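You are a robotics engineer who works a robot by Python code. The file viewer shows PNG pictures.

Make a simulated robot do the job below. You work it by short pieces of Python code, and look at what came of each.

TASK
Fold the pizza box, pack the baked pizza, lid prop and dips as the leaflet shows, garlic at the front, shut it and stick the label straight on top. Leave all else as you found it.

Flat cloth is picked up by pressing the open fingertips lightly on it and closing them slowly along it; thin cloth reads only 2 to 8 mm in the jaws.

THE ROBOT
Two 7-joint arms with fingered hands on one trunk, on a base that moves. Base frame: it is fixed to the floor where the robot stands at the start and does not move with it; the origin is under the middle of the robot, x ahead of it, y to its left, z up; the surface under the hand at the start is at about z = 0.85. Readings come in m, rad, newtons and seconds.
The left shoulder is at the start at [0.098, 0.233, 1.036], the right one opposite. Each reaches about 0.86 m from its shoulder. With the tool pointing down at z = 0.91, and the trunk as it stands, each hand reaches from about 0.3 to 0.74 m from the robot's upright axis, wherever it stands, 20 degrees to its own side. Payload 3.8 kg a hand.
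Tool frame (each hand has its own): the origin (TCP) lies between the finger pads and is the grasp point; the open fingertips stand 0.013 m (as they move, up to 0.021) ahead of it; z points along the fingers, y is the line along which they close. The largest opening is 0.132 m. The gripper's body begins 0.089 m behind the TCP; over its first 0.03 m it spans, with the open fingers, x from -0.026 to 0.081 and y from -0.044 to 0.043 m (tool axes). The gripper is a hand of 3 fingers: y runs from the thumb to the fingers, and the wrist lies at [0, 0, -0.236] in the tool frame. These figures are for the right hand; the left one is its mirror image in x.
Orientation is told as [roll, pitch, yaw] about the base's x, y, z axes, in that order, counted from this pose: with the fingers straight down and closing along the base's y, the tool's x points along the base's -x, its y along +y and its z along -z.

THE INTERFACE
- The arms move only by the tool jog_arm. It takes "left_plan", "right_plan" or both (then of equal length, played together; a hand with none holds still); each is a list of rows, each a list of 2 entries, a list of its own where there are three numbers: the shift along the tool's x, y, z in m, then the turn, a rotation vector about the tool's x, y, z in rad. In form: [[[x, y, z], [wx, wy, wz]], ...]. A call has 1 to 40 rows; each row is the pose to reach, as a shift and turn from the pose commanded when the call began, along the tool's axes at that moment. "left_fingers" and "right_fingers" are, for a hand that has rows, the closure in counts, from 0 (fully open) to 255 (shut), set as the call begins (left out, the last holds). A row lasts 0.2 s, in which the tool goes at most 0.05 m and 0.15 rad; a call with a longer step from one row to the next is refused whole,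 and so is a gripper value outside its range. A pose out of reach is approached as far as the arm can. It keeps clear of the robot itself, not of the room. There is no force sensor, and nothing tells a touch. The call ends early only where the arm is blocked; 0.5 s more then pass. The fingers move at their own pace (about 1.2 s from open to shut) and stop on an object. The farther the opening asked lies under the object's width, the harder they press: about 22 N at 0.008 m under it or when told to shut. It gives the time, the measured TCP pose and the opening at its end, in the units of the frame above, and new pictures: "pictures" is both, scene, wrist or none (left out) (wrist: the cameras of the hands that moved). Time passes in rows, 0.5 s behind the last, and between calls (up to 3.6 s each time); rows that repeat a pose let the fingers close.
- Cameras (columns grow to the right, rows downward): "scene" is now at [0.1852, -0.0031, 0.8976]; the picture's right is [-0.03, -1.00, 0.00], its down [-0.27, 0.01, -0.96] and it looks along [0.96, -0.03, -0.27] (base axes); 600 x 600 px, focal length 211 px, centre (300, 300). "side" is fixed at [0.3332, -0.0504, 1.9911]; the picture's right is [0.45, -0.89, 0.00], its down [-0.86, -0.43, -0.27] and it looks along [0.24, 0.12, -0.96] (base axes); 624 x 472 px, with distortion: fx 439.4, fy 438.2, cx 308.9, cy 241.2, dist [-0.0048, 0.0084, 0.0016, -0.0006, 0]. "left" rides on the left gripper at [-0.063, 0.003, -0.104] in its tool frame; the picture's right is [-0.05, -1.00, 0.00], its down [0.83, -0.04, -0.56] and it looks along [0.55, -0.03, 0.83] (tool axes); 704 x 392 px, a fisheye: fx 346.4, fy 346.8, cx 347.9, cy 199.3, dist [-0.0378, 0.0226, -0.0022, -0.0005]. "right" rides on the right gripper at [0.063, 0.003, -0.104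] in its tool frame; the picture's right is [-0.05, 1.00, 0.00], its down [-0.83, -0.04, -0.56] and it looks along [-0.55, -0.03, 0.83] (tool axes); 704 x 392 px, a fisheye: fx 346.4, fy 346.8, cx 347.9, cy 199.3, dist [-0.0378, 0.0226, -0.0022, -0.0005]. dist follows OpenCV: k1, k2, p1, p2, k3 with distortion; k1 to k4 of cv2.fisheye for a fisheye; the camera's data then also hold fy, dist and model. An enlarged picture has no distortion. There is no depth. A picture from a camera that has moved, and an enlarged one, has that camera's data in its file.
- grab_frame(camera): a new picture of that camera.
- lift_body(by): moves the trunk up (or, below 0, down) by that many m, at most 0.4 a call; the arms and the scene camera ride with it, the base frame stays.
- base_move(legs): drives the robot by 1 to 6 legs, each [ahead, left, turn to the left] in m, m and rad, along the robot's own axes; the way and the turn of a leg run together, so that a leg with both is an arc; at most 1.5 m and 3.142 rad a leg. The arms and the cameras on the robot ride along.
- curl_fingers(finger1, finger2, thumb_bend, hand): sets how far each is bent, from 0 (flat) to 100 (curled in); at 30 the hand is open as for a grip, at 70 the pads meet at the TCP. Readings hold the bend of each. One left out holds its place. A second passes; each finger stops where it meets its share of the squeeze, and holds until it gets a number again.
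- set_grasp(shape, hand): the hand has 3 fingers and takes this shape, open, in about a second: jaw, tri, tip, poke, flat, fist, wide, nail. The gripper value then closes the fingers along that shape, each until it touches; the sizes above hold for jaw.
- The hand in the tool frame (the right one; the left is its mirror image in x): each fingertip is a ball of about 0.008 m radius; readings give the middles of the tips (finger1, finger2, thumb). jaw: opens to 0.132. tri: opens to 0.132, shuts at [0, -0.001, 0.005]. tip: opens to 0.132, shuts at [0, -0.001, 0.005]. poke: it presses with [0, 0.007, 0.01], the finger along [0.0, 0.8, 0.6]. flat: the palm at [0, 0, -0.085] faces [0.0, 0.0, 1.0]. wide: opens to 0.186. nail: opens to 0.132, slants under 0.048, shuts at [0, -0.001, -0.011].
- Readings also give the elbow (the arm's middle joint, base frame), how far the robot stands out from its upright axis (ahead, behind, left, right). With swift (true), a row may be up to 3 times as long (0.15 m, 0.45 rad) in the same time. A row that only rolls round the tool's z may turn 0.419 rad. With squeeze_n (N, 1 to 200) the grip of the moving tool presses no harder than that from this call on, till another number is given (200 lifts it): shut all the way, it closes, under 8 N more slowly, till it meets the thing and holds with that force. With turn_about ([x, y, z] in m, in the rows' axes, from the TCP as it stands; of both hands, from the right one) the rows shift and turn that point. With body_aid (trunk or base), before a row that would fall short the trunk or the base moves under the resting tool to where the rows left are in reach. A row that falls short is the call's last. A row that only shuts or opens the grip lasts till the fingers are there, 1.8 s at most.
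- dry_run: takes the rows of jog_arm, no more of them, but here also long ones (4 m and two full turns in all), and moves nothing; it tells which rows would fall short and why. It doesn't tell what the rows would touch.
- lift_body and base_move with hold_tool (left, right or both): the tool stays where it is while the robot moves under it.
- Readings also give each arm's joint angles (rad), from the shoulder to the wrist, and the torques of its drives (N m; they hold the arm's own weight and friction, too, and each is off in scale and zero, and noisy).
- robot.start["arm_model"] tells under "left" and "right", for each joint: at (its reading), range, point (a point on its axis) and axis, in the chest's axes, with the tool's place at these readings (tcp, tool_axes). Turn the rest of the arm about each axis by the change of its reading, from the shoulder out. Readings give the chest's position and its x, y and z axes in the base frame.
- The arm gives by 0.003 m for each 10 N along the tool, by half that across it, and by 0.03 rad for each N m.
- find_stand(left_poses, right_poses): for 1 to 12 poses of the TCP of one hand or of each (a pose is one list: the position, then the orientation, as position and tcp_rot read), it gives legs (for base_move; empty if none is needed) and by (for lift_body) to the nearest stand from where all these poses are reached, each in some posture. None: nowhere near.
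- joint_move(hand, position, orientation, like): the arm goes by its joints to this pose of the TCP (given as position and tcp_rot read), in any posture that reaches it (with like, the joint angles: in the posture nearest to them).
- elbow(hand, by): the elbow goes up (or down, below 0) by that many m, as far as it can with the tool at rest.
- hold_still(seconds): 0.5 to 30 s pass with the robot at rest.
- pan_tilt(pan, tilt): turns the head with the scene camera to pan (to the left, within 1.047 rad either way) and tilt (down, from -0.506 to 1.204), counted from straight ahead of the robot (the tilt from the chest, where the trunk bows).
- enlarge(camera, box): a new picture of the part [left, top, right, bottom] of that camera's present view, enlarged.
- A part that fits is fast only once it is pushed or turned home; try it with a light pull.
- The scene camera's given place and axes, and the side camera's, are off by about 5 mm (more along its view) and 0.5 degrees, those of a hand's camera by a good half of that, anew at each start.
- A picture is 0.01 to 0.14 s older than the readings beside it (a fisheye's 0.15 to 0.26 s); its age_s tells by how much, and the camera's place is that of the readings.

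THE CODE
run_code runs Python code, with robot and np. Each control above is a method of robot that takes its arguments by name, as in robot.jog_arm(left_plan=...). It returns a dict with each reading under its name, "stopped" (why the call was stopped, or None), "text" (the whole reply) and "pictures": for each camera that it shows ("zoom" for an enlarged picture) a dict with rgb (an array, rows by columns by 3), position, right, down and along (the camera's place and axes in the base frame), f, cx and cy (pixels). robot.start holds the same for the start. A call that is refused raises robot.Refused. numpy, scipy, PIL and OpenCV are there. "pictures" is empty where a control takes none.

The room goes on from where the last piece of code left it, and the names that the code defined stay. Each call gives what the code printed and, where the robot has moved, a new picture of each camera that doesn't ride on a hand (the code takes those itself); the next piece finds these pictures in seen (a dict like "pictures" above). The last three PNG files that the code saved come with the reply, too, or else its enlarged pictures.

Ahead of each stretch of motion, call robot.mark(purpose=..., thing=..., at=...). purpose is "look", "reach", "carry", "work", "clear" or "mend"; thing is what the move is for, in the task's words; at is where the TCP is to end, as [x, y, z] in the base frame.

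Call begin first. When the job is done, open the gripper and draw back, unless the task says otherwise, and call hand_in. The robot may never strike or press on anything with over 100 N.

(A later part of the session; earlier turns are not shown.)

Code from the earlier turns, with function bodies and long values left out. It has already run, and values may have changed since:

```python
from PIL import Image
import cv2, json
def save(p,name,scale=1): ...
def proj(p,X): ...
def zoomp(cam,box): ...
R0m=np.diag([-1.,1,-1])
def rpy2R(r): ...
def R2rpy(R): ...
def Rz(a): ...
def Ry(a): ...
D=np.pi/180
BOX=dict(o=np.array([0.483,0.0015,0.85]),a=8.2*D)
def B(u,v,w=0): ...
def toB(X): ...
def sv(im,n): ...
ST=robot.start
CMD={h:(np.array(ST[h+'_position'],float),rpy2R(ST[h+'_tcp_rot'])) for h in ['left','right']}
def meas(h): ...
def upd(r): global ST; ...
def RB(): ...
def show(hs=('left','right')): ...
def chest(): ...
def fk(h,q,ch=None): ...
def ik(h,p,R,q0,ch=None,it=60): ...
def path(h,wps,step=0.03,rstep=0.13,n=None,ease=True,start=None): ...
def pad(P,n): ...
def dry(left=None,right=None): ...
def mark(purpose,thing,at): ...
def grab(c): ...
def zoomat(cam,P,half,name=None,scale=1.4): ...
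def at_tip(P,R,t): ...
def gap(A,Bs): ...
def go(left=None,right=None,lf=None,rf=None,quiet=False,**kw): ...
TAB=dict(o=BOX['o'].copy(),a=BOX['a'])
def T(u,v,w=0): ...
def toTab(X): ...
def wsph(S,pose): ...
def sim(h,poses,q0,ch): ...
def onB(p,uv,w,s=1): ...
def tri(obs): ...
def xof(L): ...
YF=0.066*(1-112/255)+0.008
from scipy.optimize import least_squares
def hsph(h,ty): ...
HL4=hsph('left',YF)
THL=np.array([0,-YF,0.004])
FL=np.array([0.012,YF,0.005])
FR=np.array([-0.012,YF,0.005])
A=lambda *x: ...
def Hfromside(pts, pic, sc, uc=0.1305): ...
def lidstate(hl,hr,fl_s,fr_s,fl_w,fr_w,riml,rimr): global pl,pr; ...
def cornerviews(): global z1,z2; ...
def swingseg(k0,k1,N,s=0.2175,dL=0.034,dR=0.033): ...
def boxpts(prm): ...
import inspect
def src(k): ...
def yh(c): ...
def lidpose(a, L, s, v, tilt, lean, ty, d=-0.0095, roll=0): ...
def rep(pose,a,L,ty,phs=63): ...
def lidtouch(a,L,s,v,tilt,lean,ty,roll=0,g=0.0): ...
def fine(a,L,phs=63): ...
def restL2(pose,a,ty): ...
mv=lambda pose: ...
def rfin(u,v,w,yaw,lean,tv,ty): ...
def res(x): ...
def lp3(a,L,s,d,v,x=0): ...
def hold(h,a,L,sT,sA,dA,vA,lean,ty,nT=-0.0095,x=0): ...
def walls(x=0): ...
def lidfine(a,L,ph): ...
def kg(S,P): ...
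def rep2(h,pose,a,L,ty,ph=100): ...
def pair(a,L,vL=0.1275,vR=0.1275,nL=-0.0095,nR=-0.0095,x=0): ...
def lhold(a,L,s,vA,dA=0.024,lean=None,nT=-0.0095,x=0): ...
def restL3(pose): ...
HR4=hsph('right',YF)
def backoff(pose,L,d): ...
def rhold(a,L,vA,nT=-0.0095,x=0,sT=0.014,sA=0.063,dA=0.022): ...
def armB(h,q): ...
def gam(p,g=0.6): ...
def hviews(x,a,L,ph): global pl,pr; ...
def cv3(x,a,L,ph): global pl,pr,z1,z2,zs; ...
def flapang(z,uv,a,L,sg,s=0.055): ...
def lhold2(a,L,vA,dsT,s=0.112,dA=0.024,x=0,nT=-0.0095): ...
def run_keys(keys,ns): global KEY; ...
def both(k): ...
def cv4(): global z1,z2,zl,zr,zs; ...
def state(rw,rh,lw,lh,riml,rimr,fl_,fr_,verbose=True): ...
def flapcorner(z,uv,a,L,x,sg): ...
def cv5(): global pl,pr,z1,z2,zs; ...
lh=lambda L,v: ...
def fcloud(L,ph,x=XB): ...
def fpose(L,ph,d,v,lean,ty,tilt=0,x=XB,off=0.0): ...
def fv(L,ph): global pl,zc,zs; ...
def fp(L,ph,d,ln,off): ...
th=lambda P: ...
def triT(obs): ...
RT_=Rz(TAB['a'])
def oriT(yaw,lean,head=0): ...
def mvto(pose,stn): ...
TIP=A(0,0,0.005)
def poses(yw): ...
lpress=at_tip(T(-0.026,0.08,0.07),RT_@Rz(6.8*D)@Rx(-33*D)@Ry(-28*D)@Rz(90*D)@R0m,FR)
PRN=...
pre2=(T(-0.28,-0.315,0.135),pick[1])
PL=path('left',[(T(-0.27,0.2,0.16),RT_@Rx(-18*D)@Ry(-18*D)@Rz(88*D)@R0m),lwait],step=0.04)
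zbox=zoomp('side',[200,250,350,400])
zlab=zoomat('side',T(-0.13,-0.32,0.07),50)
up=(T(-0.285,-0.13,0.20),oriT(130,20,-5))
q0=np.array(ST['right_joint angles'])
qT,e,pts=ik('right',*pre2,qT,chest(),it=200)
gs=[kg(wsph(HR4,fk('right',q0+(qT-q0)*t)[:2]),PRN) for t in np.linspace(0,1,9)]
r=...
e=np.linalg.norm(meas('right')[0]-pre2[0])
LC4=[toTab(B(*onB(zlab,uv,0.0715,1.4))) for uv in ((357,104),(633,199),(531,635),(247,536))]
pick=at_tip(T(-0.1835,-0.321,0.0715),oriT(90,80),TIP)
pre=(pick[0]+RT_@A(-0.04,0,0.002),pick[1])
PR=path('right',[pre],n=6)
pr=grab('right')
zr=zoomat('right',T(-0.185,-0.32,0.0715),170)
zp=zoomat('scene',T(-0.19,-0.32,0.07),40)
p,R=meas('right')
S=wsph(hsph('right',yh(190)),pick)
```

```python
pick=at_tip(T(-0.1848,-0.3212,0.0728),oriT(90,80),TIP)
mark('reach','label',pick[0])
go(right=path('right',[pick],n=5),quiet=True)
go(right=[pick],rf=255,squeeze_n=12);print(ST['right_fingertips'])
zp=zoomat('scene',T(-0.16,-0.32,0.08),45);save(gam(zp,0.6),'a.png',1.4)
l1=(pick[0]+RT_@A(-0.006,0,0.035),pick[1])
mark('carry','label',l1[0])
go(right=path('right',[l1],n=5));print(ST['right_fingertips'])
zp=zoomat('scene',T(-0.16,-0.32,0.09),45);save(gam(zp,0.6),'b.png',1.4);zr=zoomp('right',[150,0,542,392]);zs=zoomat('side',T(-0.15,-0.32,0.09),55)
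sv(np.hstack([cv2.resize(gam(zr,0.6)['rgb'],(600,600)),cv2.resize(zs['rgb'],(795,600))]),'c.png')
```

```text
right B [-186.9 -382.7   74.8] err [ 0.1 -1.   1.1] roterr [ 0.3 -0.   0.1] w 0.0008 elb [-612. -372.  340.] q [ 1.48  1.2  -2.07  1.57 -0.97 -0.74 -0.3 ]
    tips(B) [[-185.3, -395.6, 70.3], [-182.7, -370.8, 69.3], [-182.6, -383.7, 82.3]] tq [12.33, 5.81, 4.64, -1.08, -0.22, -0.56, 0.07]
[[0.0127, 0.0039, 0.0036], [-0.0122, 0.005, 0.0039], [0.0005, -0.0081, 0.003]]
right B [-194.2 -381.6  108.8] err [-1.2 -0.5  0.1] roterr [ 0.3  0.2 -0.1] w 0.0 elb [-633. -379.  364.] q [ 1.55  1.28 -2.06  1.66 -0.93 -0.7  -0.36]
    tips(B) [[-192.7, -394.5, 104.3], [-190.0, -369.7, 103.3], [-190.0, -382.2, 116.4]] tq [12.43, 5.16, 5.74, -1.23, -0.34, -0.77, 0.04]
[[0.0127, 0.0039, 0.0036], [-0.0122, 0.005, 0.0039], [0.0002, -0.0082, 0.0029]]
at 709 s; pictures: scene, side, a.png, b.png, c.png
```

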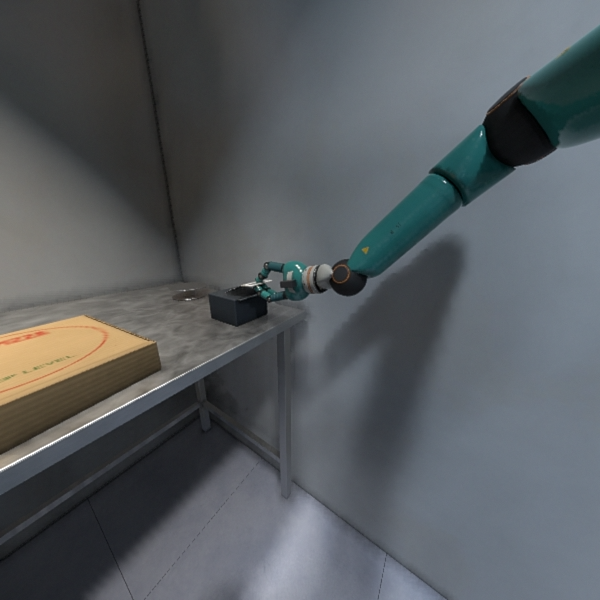

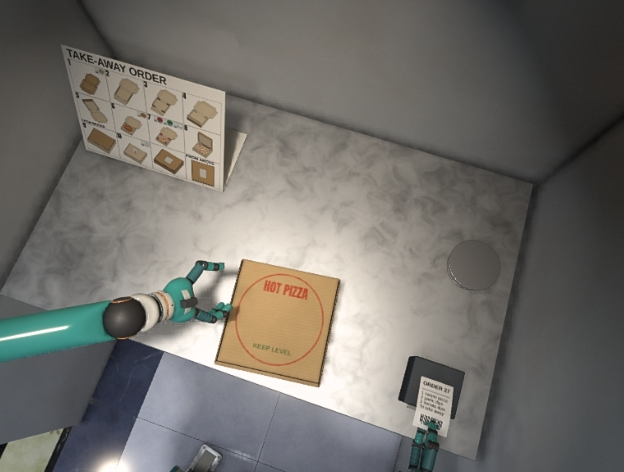

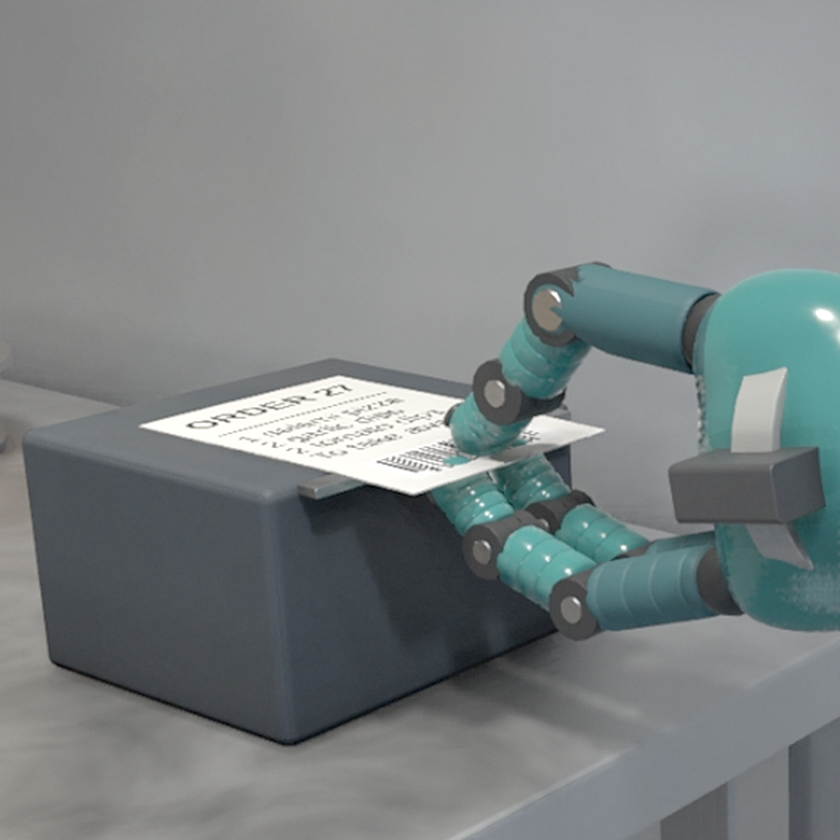

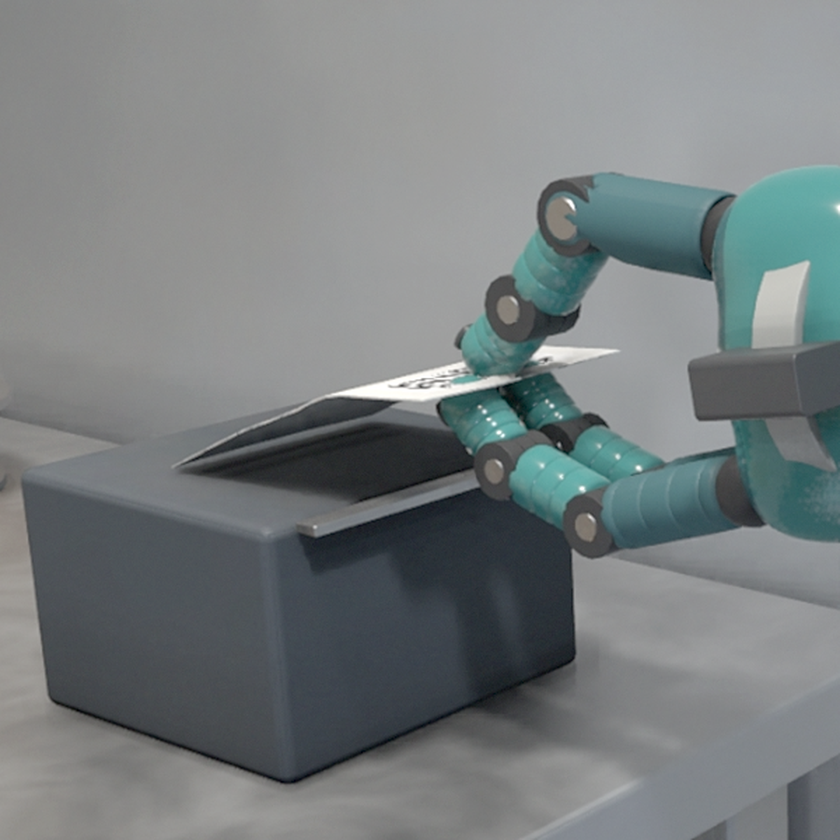

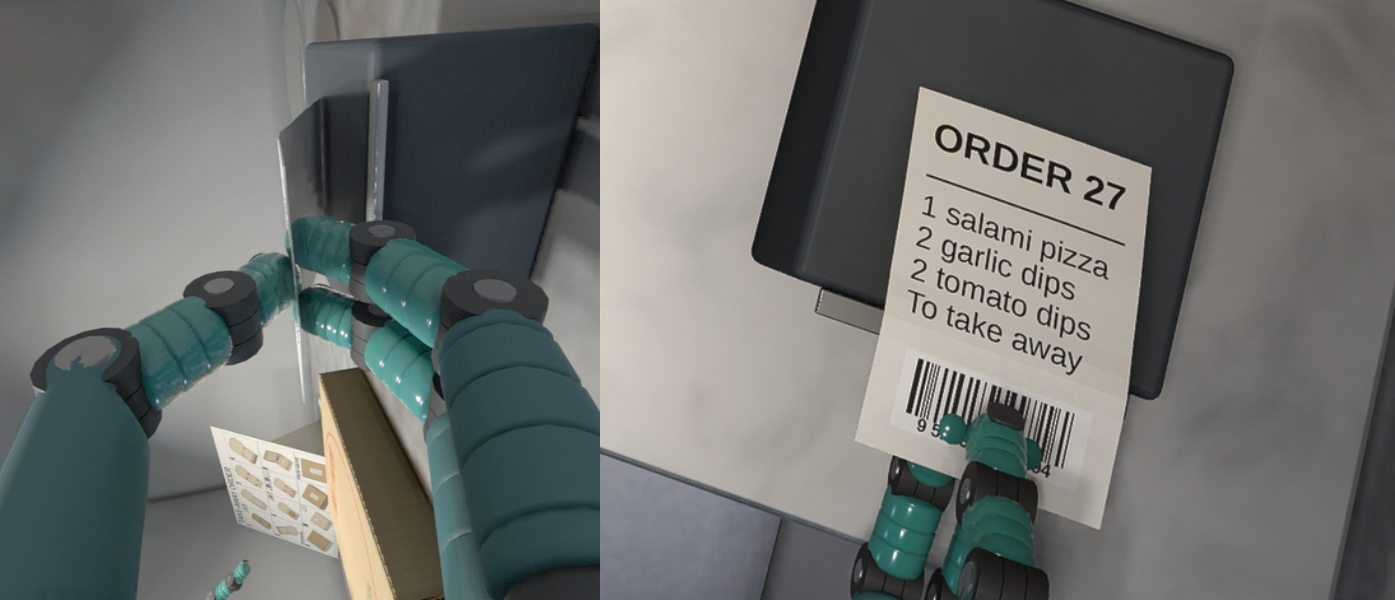

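```python
c4=[onB(zbox,uv,0.057,1.6) for uv in ((342,47),(817,146),(212,555))]+[onB(zs0,(714,640),0.057,1.6) if False else None][:0]
circ=np.array([onB(zbox,uv,0.057,1.6)[:2] for uv in ((303,355),(739,345),(528,122),(511,578),(372,187),(680,190),(358,510),(672,512))])
f=least_squares(lambda x:np.hypot(circ[:,0]-x[0],circ[:,1]-x[1])-x[2],[-0.03,0,0.1]);print(np.round(c4,4),f.x.round(4),f.fun.round(4))
yaw_r=np.degrees(np.arctan2(c4[1][0]-c4[0][0],c4[0][1]-c4[1][1]));yaw_l=np.degrees(np.arctan2(c4[0][1]-c4[2][1],c4[0][0]-c4[2][0]));print(yaw_r,yaw_l,(c4[1]+c4[2])/2)
CEN=(c4[1]+c4[2])/2;BOX['o']=B(CEN[0],CEN[1],0);BOX['a']+=(yaw_r+yaw_l)/2*D;print(toTab(BOX['o']).round(4),(BOX['a']-TAB['a'])/D)
def rp(u,w,lean,v=0.0,hd=0): return at_tip(B(u,v,w),RB()@Rz(hd*D)@Ry(-lean*D)@Rz(90*D)@R0m,TIP)
hov=rp(-0.040,0.135,72)
W=[(T(-0.20,-0.315,0.15),pick[1]),(T(-0.17,-0.15,0.16),oriT(90,77,3)),hov]
PR=path('right',W,step=0.032);a=sim('right',PR,ST['right_joint angles'],chest());print(len(PR),max(x[1] for x in a),min(x[2][1] for x in a),a[-1][0].round(2),a[-1][2].round(2))
print('to left hand',min(gap(wsph(HR4,p),wsph(HL4,CMD['left'])) for p in PR));dry(right=PR)
mark('carry','label',rp(-0.042,0.086,58)[0])
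go(right=PR)
r=upd(robot.pan_tilt(pan=0.1,tilt=0.3))
def lv():
    global zp,zs,zr
    zp=zoomat('scene',B(-0.02,0,0.085),62);save(gam(zp,0.8),'a.png',1.5);zs=zoomp('side',[215,262,335,382]);save(zs,'b.png',1.6);zr=zoomp('right',[150,0,542,392]);save(gam(zr,0.7),'c.png',1.2)
lv()
```

```text
[[ 0.0948  0.1221  0.057 ]
 [ 0.0973 -0.1223  0.057 ]
 [-0.1583  0.1187  0.057 ]] [-0.0301 -0.0011  0.1082] [-0.0023 -0.0019  0.0019  0.0013 -0.0003  0.0003  0.0011 -0.0001]
0.5768711609482513 0.7796954607960983 [-0.03048984 -0.00183428  0.057     ]
[-0.0738  0.0729  0.    ] 6.6782833108721755
16 1.7448830292856837e-05 -0.3659262097874868 [ 1.9   0.5  -1.99  1.68  0.1  -0.98 -0.94] [-0.46 -0.16  0.4 ]
to left hand 0.09127195616488817
dry: every row is in reach
right B [-44.4  -0.7 135.8] err [ 0.4 -0.7 -0.7] roterr [ 0.1 -0.2 -0.3] w 0.0 elb [-409. -185.  394.] q [ 1.89  0.49 -2.    1.68  0.1  -0.98 -0.93]
    tips(B) [[-42.2, -13.4, 131.0], [-40.7, 10.9, 130.3], [-39.1, -0.9, 142.7]] tq [15.43, 5.54, 5.55, -1.46, -0.76, -0.45, 0.03]
at 714 s; pictures: scene, side, a.png, b.png, c.png
```

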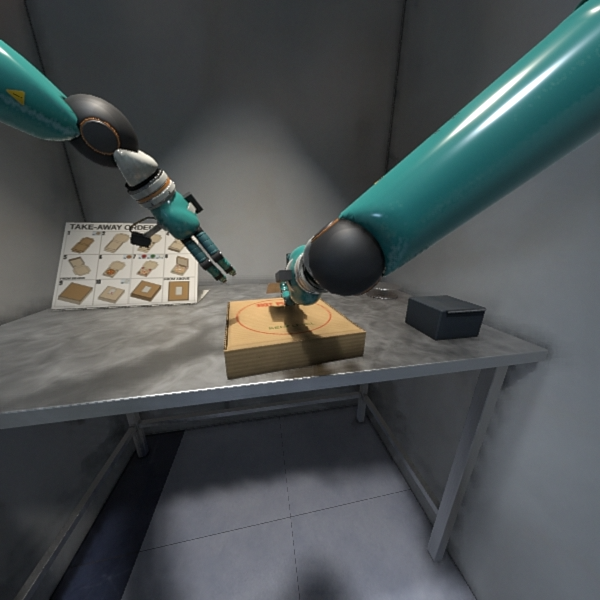

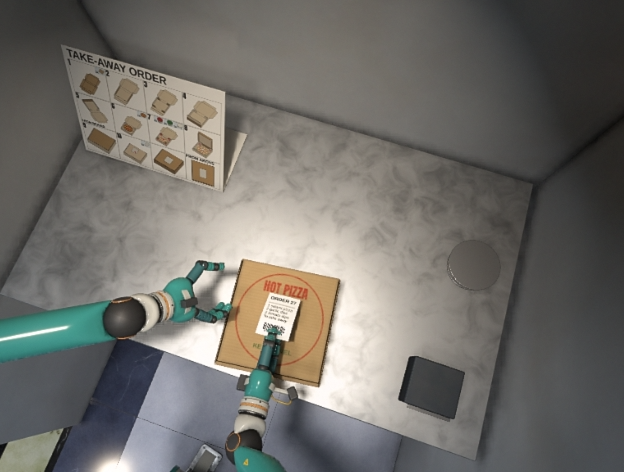

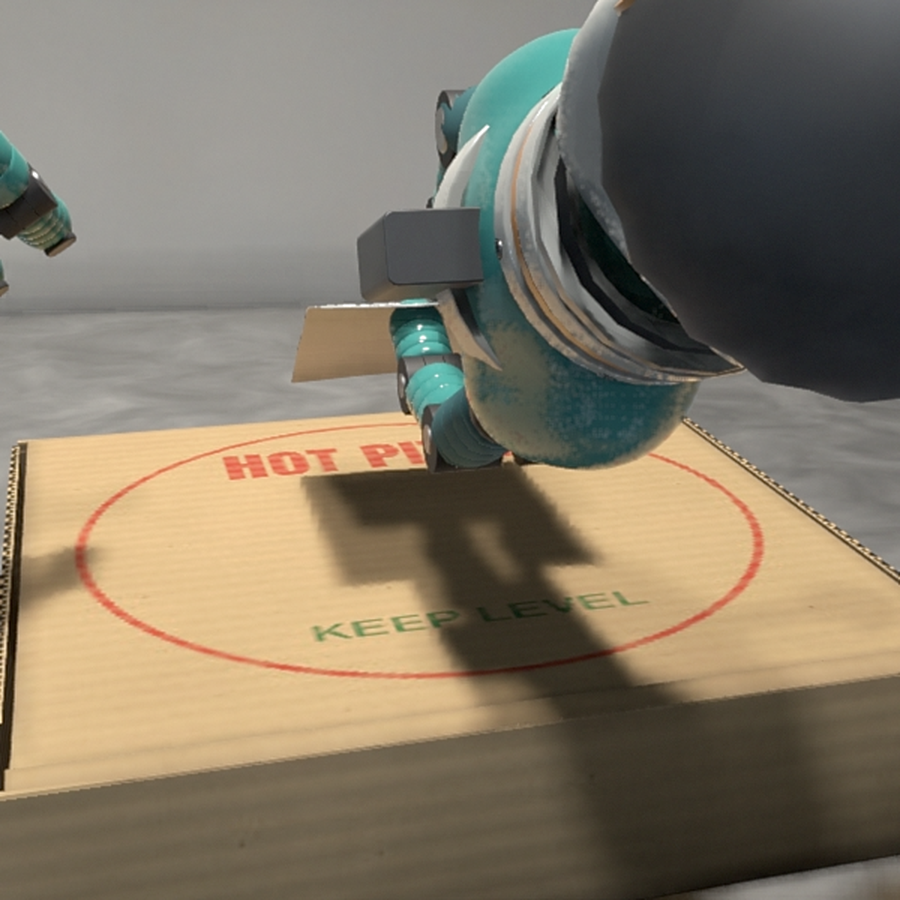

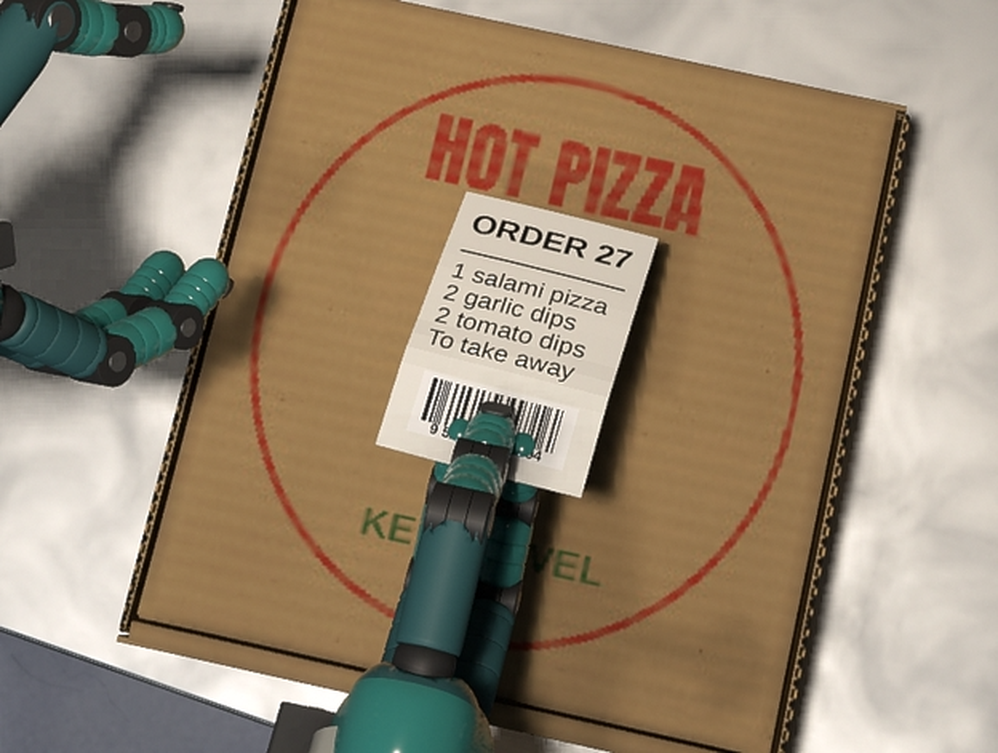

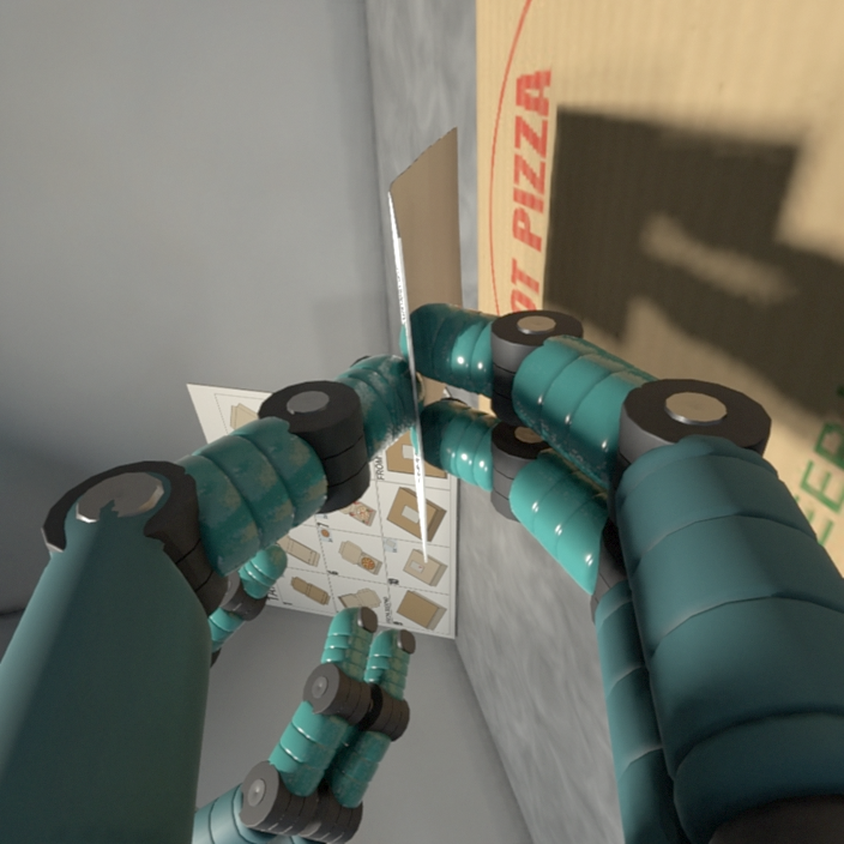

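```python
import inspect
lv()
show(('left','right'))
print(TIP, toB(hov[0]+hov[1]@TIP))
print(tri([(zs,np.array([467,192])/1.6),(zp,np.array([292,381])/1.5)]))
print(tri([(zs,np.array([658,238])/1.6),(zr,np.array([457,127])/1.2)]))
print(tri([(zs,np.array([376,444])/1.6),(zp,np.array([307,306])/1.5)]))
```

```text
left B [ 28.6 133.2 172.4] err [-1.5  0.5 -0.6] roterr [-0.3  0.  -0.2] w 0.0739 elb [-234.  488.  438.] q [ 1.86  1.24 -1.82  1.68 -1.68  0.56  1.53]
    tips(B) [[-7.5, 128.9, 143.4], [-8.8, 108.9, 157.0], [71.0, 142.8, 187.9]] tq [16.16, 2.78, 4.39, 0.67, -0.52, -0.47, -0.22]
right B [-44.2  -0.5 135.7] err [ 0.6 -0.5 -0.8] roterr [ 0.1 -0.2 -0.1] w 0.0 elb [-409. -185.  394.] q [ 1.89  0.49 -2.    1.68  0.1  -0.98 -0.93]
    tips(B) [[-42.0, -13.2, 130.9], [-40.5, 11.1, 130.2], [-38.9, -0.7, 142.6]] tq [15.75, 5.21, 5.68, -1.73, -0.64, -0.52, -0.01]
[0.    0.    0.005] [-0.04  -0.     0.135]
(array([0.0536, 0.0358, 0.0902]), array([0.0018, 0.0018]))
(array([ 0.0509, -0.0431,  0.0921]), array([0.0015, 0.0015]))
(array([-0.0478,  0.0424,  0.1382]), array([0.0032, 0.0032]))
at 714 s; pictures: a.png, b.png, c.png
```

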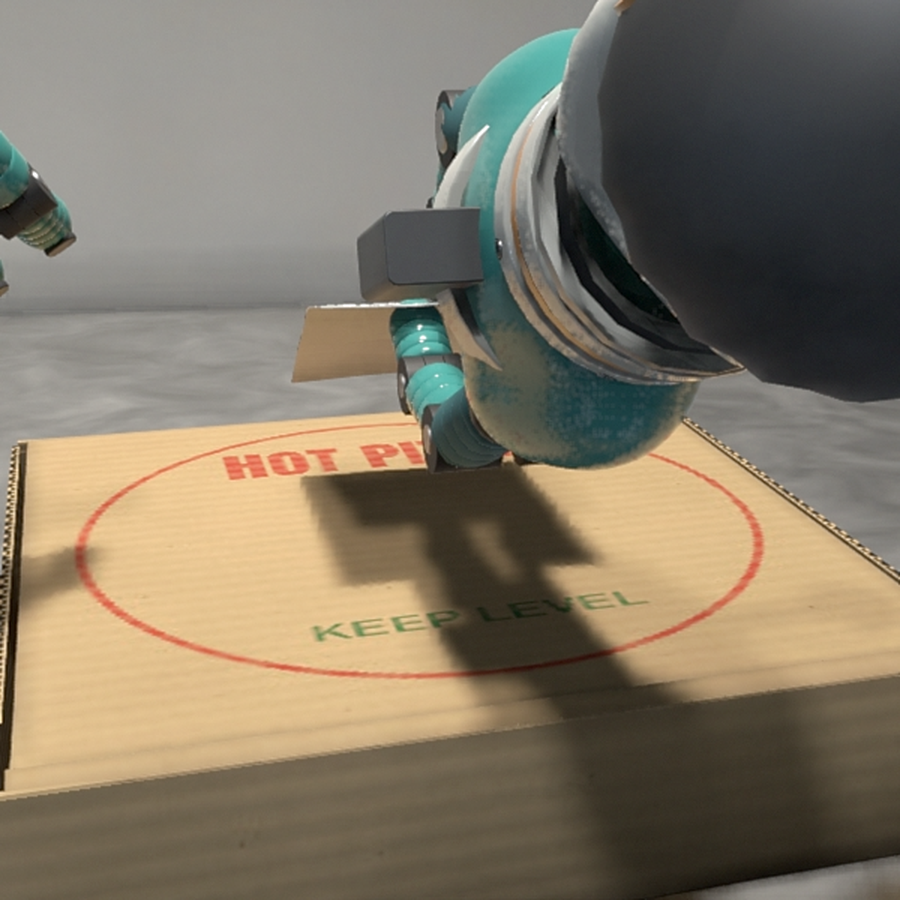

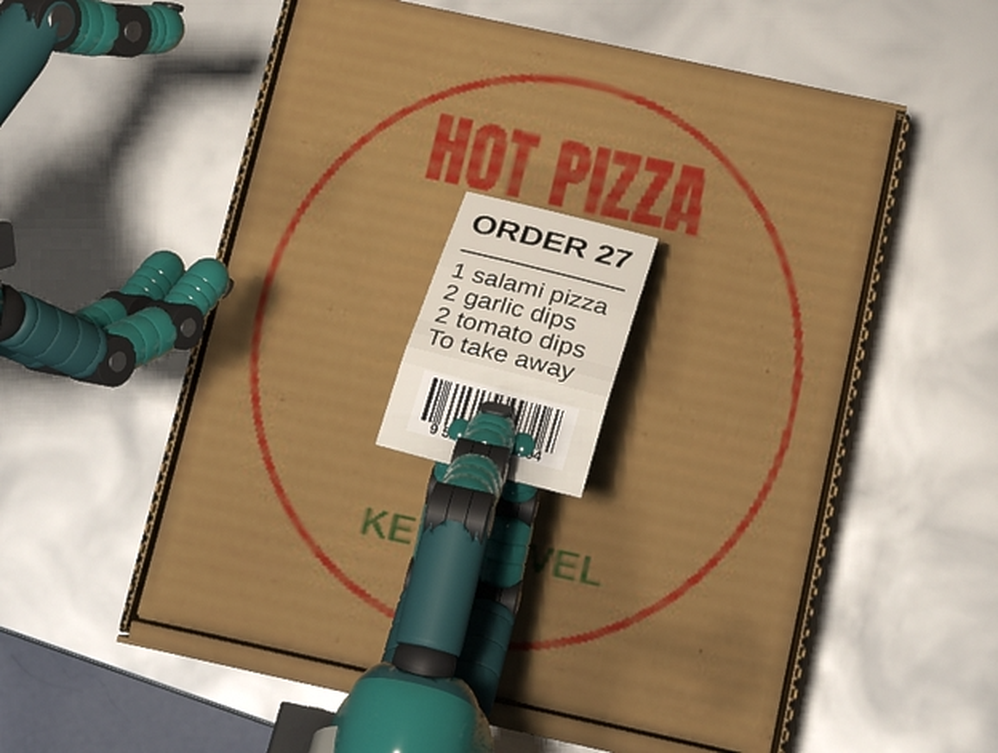

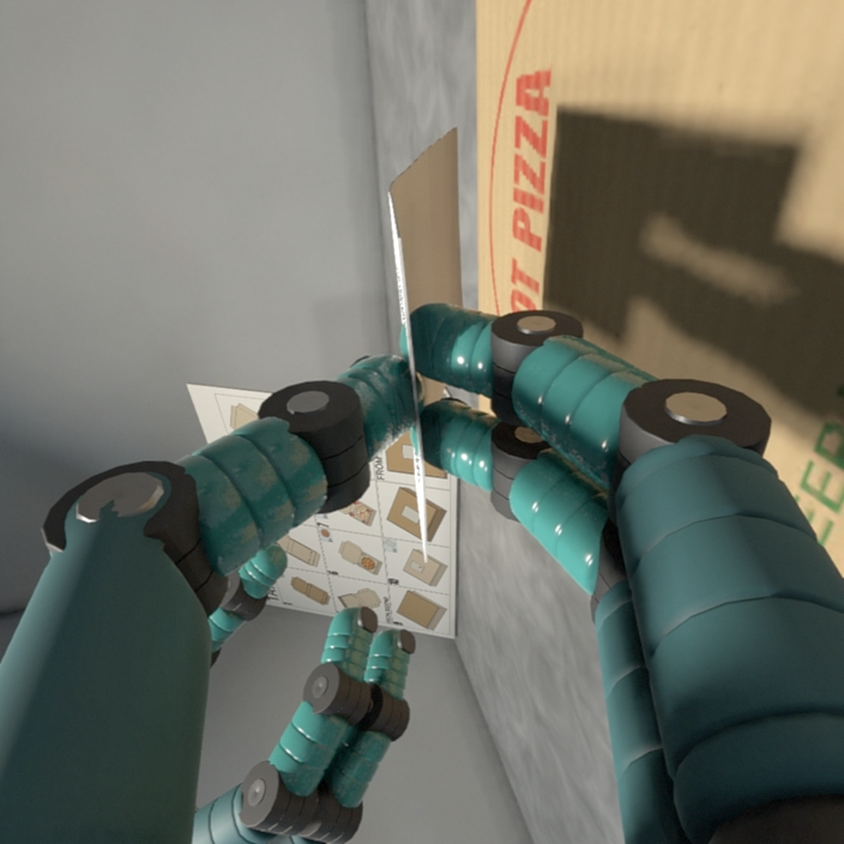

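```python
s=1.6
fl=onB(zs,(467,192),0.091,s);fr=onB(zs,(658,238),0.091,s)
for wn in (0.136,0.138,0.14):
    nl=onB(zs,(376,444),wn,s);nr=onB(zs,(581,496),wn,s)
    print(nl.round(4),nr.round(4),np.degrees(np.arctan2(-(nl-nr)[0],(nl-nr)[1])),np.linalg.norm(nl-nr))
print(fl.round(4),fr.round(4),np.degrees(np.arctan2(-(fl-fr)[0],(fl-fr)[1])),np.linalg.norm(fl-fr))
print('centre line yaw',np.degrees(np.arctan2(((fl+fr)-(nl+nr))[1],((fl+fr)-(nl+nr))[0])))
# lid lines
a=onB(zs,(137,620),0.057,s);b=onB(zs,(390,676),0.057,s);c=onB(zs,(760,745),0.057,s)
print(a.round(4),b.round(4),c.round(4))
a=onB(zs,(330,2),0.057,s);b=onB(zs,(903,106),0.057,s);print(a.round(4),b.round(4))
a=onB(zs,(298,2),0.057,s);b=onB(zs,(137,618),0.057,s);print(a.round(4),b.round(4))
a=onB(zs,(897,120),0.057,s);b=onB(zs,(770,740),0.057,s);print(a.round(4),b.round(4))
# circle
im=zs['rgb'].astype(int);m=(im[...,0]-im[...,1]>75)&(im[...,1]<90)
yy,xx=np.nonzero(m);P=np.array([onB(zs,(x,y),0.057) for x,y in zip(xx[::3],yy[::3])])
r=np.hypot(P[:,0],P[:,1]);Q=P[(r>0.102)&(r<0.114)]
A_=np.c_[2*Q[:,0],2*Q[:,1],np.ones(len(Q))];sol=np.linalg.lstsq(A_,Q[:,0]**2+Q[:,1]**2,rcond=None)[0];print('circle',sol[:2].round(4),np.sqrt(sol[2]+sol[0]**2+sol[1]**2))
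```

```text
[-0.0482  0.0395  0.136 ] [-0.0508 -0.0363  0.136 ] -1.984884736033628 0.07585342855065684
[-0.0483  0.0393  0.138 ] [-0.0509 -0.0364  0.138 ] -1.984884736033625 0.0757024914726533
[-0.0484  0.039   0.14  ] [-0.051  -0.0365  0.14  ] -1.984884736033626 0.07555155439464982
[0.0531 0.0339 0.091 ] [ 0.051  -0.0415  0.091 ] -1.659490747318054 0.07544209595782951
centre line yaw -2.834426026845011
[-0.1271  0.1231  0.057 ] [-0.1272  0.0243  0.057 ] [-0.1227 -0.1175  0.057 ]
[0.1216 0.1098 0.057 ] [ 0.1274 -0.1244  0.057 ]
[0.119  0.1225 0.057 ] [-0.1264  0.1233  0.057 ]
[ 0.1213 -0.1231  0.057 ] [-0.1202 -0.1208  0.057 ]
circle [0.0015 0.0011] 0.10754831210041407
at 714 s; pictures: none, as the robot has not moved
```

```python
import cv2
def rect(p,w=0.057,half=0.145,ppm=3200,grid=True,name='a.png',c=(0,0)):
    N=int(2*half*ppm)
    vv,uu=np.meshgrid(c[1]+half-(np.arange(N)+0.5)/ppm,c[0]+half-(np.arange(N)+0.5)/ppm)
    O=B(0,0,0);R=RB()
    X=O+np.stack([uu.ravel(),vv.ravel(),np.full(N*N,w)],1)@R.T
    uv=proj(p,X).astype(np.float32)
    im=cv2.remap(p['rgb'],uv[:,0].reshape(N,N),uv[:,1].reshape(N,N),cv2.INTER_CUBIC)
    raw=im.copy()
    if grid:
        px=lambda u,v:(int(round((c[1]+half-v)*ppm)),int(round((c[0]+half-u)*ppm)))
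        for (a,b) in ((0.126,0.1225),(0.057,0.038)):
            cv2.rectangle(im,px(a,b),px(-a,-b),(0,0,255),1)
    if name: Image.fromarray(im).save(name)
    return raw
zf=zoomp('side',[195,245,355,395])
raw=rect(zf)
```

```text
at 714 s; pictures: a.png
```

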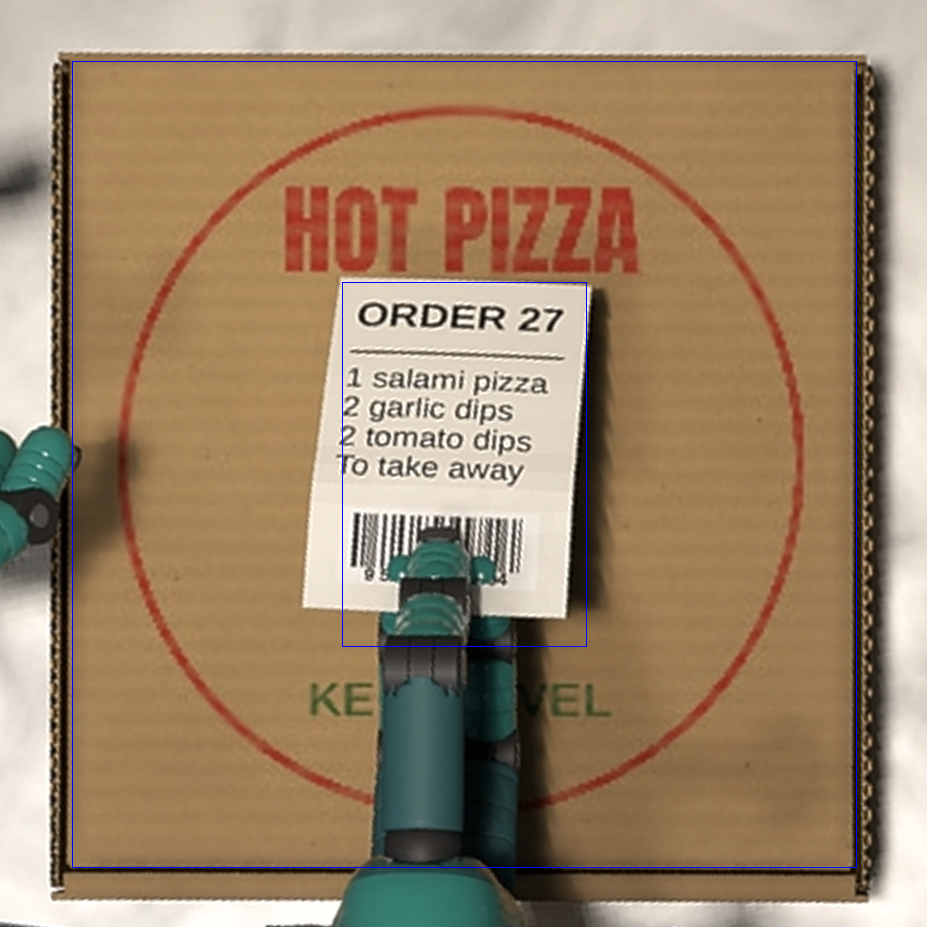

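```python
p1=rp(-0.0265,0.122,62,0.0,2.0)
P=path('right',[p1],step=0.008,rstep=0.06)
print(len(P));
try:
    print(dry(right=P))
except Exception as e: print(e)
mark('carry','label',p1[0])
go(right=P)
lv();zf=zoomp('side',[195,245,355,395]);raw=rect(zf,name='b.png')
```

```text
4
dry: every row is in reach
{'stopped': None, 'text': 'every row is in reach\nright fingertips at the last pose, as now bent (base frame): [[0.375, 0.044, 0.969], [0.368, 0.067, 0.968], [0.376, 0.057, 0.98]]', 'every row is in reach': '', 'right fingertips at the last pose, as now bent (base frame)': [[0.375, 0.044, 0.969], [0.368, 0.067, 0.968], [0.376, 0.057, 0.98]], 'pictures': {}}
right B [-31.4  -1.1 124.4] err [-0.5 -1.   0.1] roterr [-0.   0.  -0.3] w 0.0 elb [-409. -171.  416.] q [ 1.97  0.47 -2.03  1.58  0.35 -0.74 -1.06]
    tips(B) [[-29.7, -13.8, 119.3], [-29.2, 10.5, 118.4], [-25.0, -1.2, 130.3]] tq [16.36, 5.96, 5.34, -2.16, -0.43, -0.38, -0.07]
at 715 s; pictures: scene, side, a.png, c.png, b.png
```

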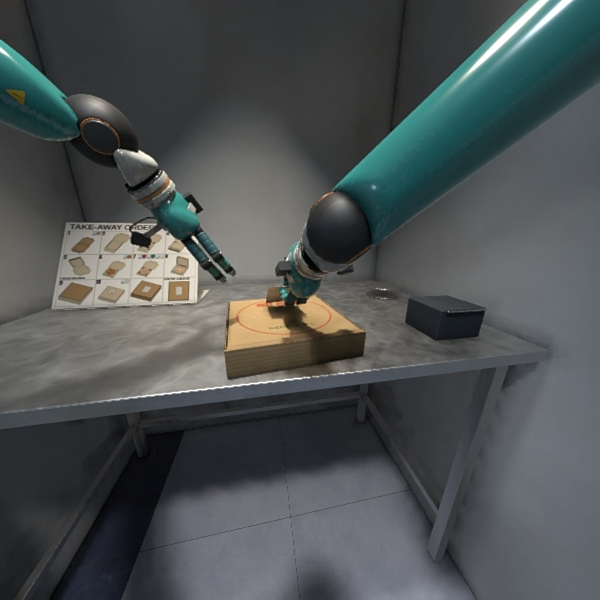

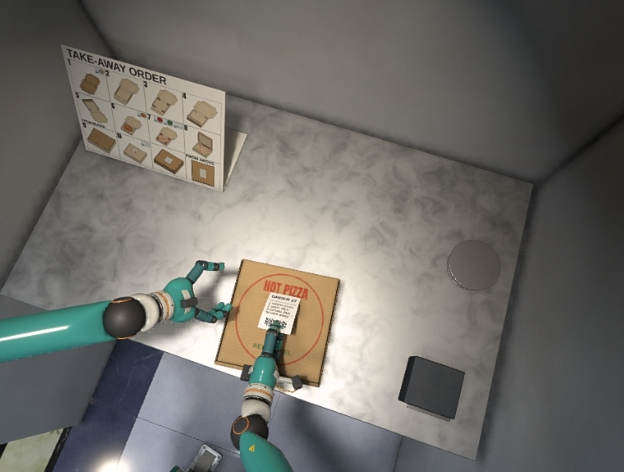

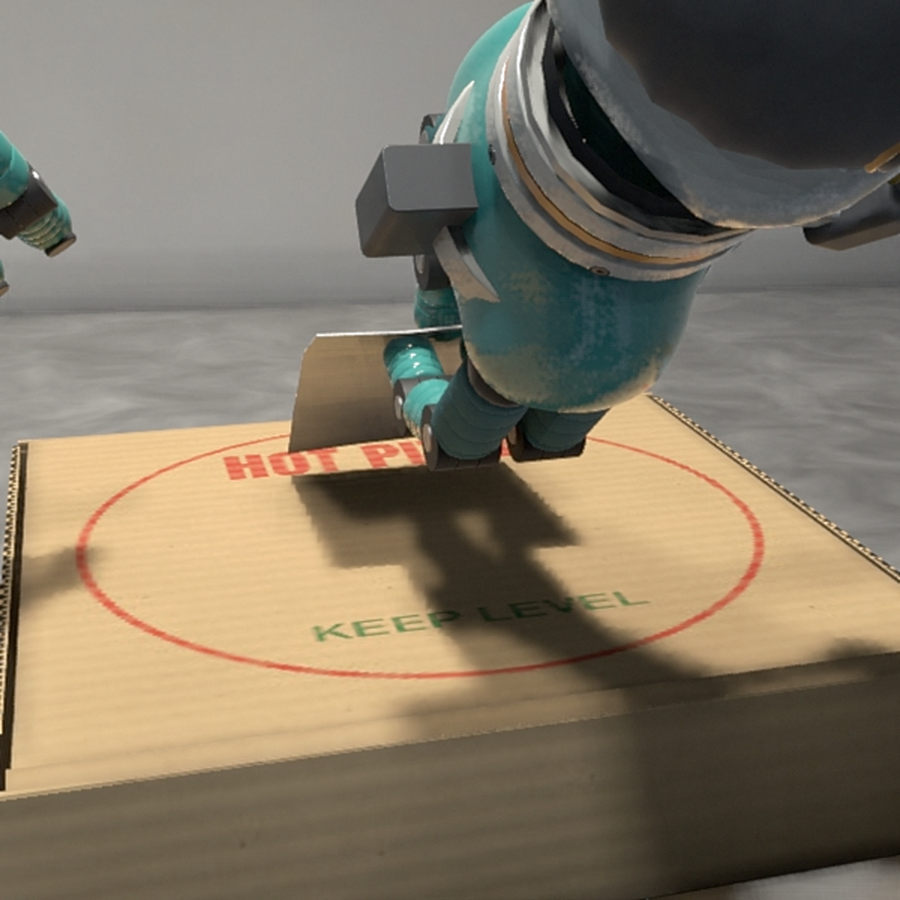

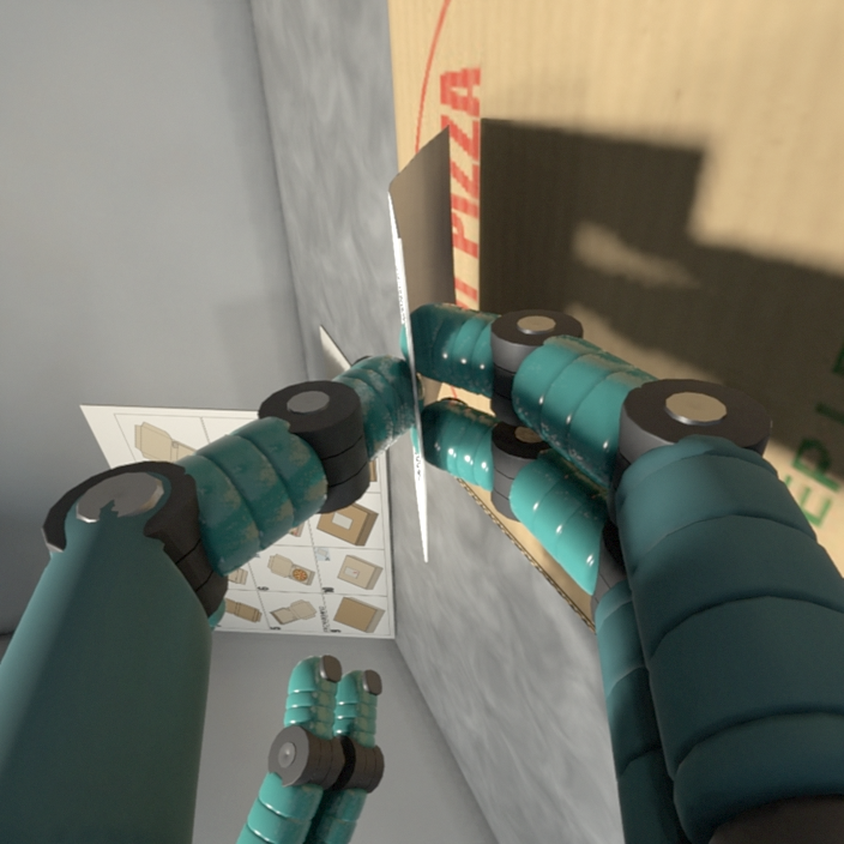

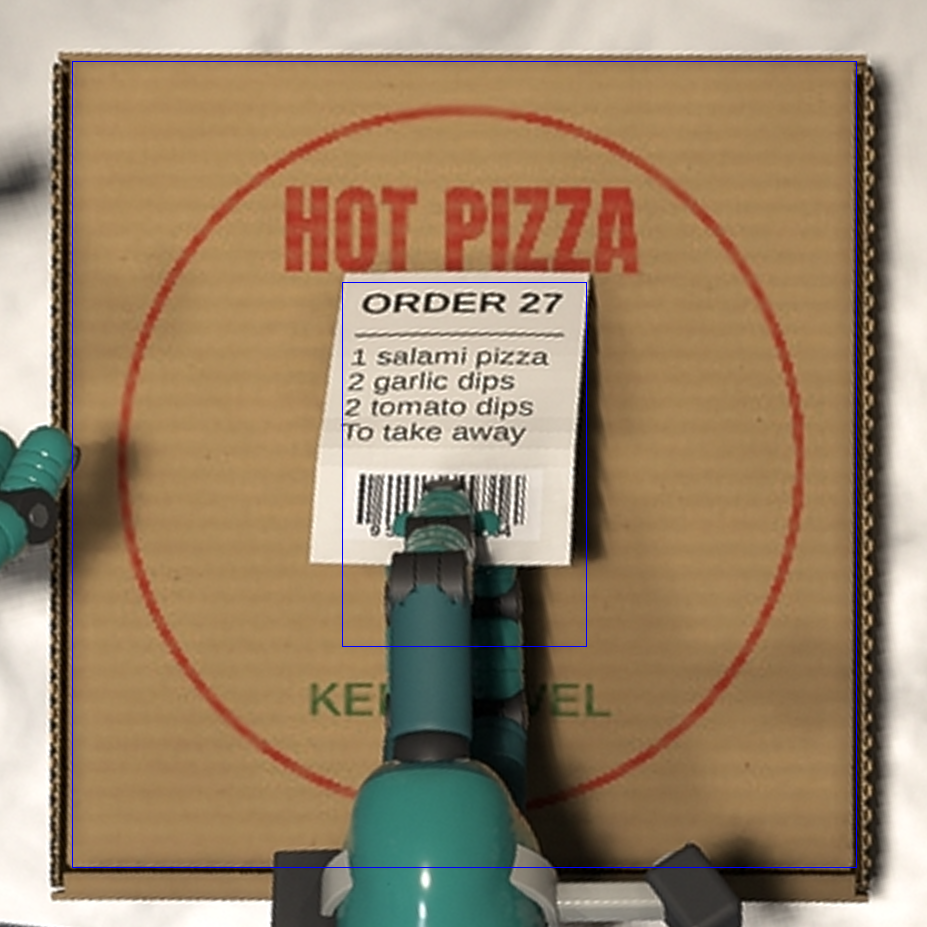

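```python
def rpx(x,y,w=0.057,half=0.145,ppm=3200,p=None):
    u=half-(y+0.5)/ppm;v=half-(x+0.5)/ppm
    return proj(p or zf,B(u,v,w))[0]
print(tri([(zf,rpx(345,272)),(zp,np.array([288,451])/1.5)]))
print(tri([(zf,rpx(590,273)),(zr,np.array([449,127])/1.2)]))
print(tri([(zf,rpx(310,563)),(zp,np.array([316,335])/1.5)]))
print(toB(zf['position']))
# left hand geometry
print(FL,FR,THL,YF)
print(toB(lpress[0]+lpress[1]@np.array(FR)),toB(lpress[0]+lpress[1]@np.array(FL)),toB(lpress[0]+lpress[1]@np.array(THL)))
```

```text
(array([0.0593, 0.0379, 0.0636]), array([0.0016, 0.0016]))
(array([ 0.0582, -0.0404,  0.0671]), array([0.0004, 0.0004]))
(array([-0.0348,  0.0403,  0.1272]), array([0.0015, 0.0015]))
[-0.09331727 -0.09272714  1.1411    ]
[0.012      0.04501176 0.005     ] [-0.012       0.04501176  0.005     ] [ 0.         -0.04501176  0.004     ] 0.045011764705882355
[0.04826659 0.00145004 0.07      ] [ 0.04830935 -0.018678    0.08307134] [0.12725446 0.01505306 0.11272131]
at 715 s; pictures: none, as the robot has not moved
```

```python
RLp=lpress[1]
def lp(u,v,w): return at_tip(B(u,v,w),RLp,FR)
PR=path('right',[rp(-0.028,0.1135,61.5,0.001,2.2),rp(-0.0368,0.100,59,0.001,2.2),rp(-0.0400,0.087,57,0.001,2.2)],step=0.007,rstep=0.05)
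PL=path('left',[lp(0.036,0.045,0.105),lp(0.041,0.0,0.074)],step=0.022)
print(len(PR),len(PL))
n=max(len(PR),len(PL));PRp=pad(PR,n);PLp=pad(PL,n)
SL=hsph('left',0.045);SR=hsph('right',0.008)
def wS(S,pose): 
    X=pose[0]+S[:,:3]@pose[1].T;return np.c_[X,S[:,3]]
z0=B(0,0,0)[2]
print([round(gap(wS(SL,a),wS(SR,b)),3) for a,b in zip(PLp,PRp)])
print([round(float((wS(SR,b)[:,2]-SR[:,3]).min()-z0),4) for b in PRp])
print([round(float((wS(SL,b)[:,2]-SL[:,3]).min()-z0),4) for b in PLp])
r=dry(left=PLp,right=PRp)
```

```text
7 9
[0.081, 0.073, 0.066, 0.057, 0.047, 0.041, 0.036, 0.033, 0.025]
[0.0907, 0.0862, 0.0821, 0.0777, 0.0731, 0.0688, 0.0649, 0.0649, 0.0649]
[0.1317, 0.1264, 0.1196, 0.1114, 0.1021, 0.0926, 0.083, 0.0737, 0.0649]
dry: every row is in reach
at 715 s; pictures: scene, side
```

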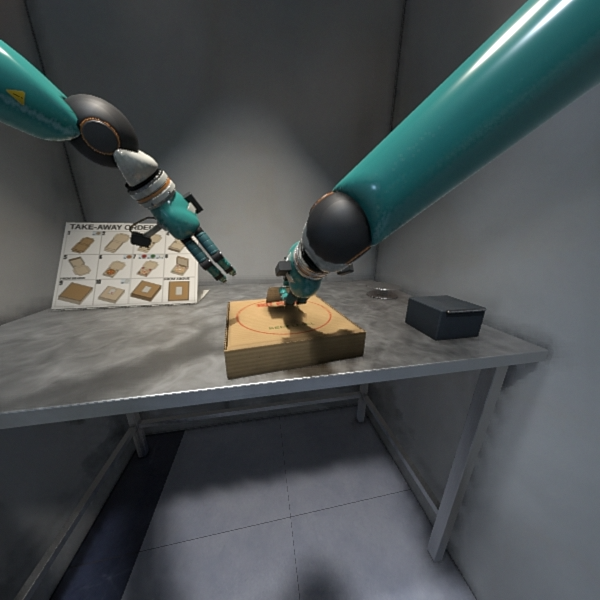

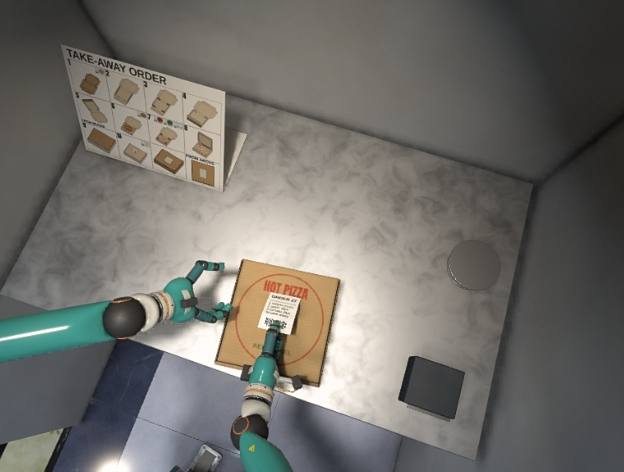

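```python
mark('carry','label',PRp[-1][0])
go(left=PLp,right=PRp)
tauL0=np.array(ST['left_joint torques']);tauR0=np.array(ST['right_joint torques'])
lv();zf=zoomp('side',[195,245,355,395]);raw=rect(zf,name='b.png')
```

```text
left B [ 76.5   3.6 102.4] err [-1.9 -0.3  0.4] roterr [-0.3  0.  -0.2] w 0.0739 elb [-200.  347.  372.] q [ 1.74  0.75 -1.78  1.13 -1.57  0.51  1.43]
    tips(B) [[40.4, -0.8, 73.4], [39.1, -20.7, 87.0], [118.9, 13.1, 117.9]] tq [20.29, 5.57, 3.4, 0.64, -0.52, -0.62, -0.17]
right B [-43.6   0.9  90.1] err [0.6 0.1 0.4] roterr [ 0.  -0.2  0.2] w 0.0 elb [-406. -171.  413.] q [ 1.96  0.45 -2.08  1.57  0.4  -0.69 -1.07]
    tips(B) [[-41.0, -10.9, 83.9], [-41.9, 12.5, 83.8], [-36.7, 1.0, 95.4]] tq [16.31, 5.83, 5.18, -2.22, -0.54, -0.36, 0.02]
at 717 s; pictures: scene, side, a.png, c.png, b.png
```

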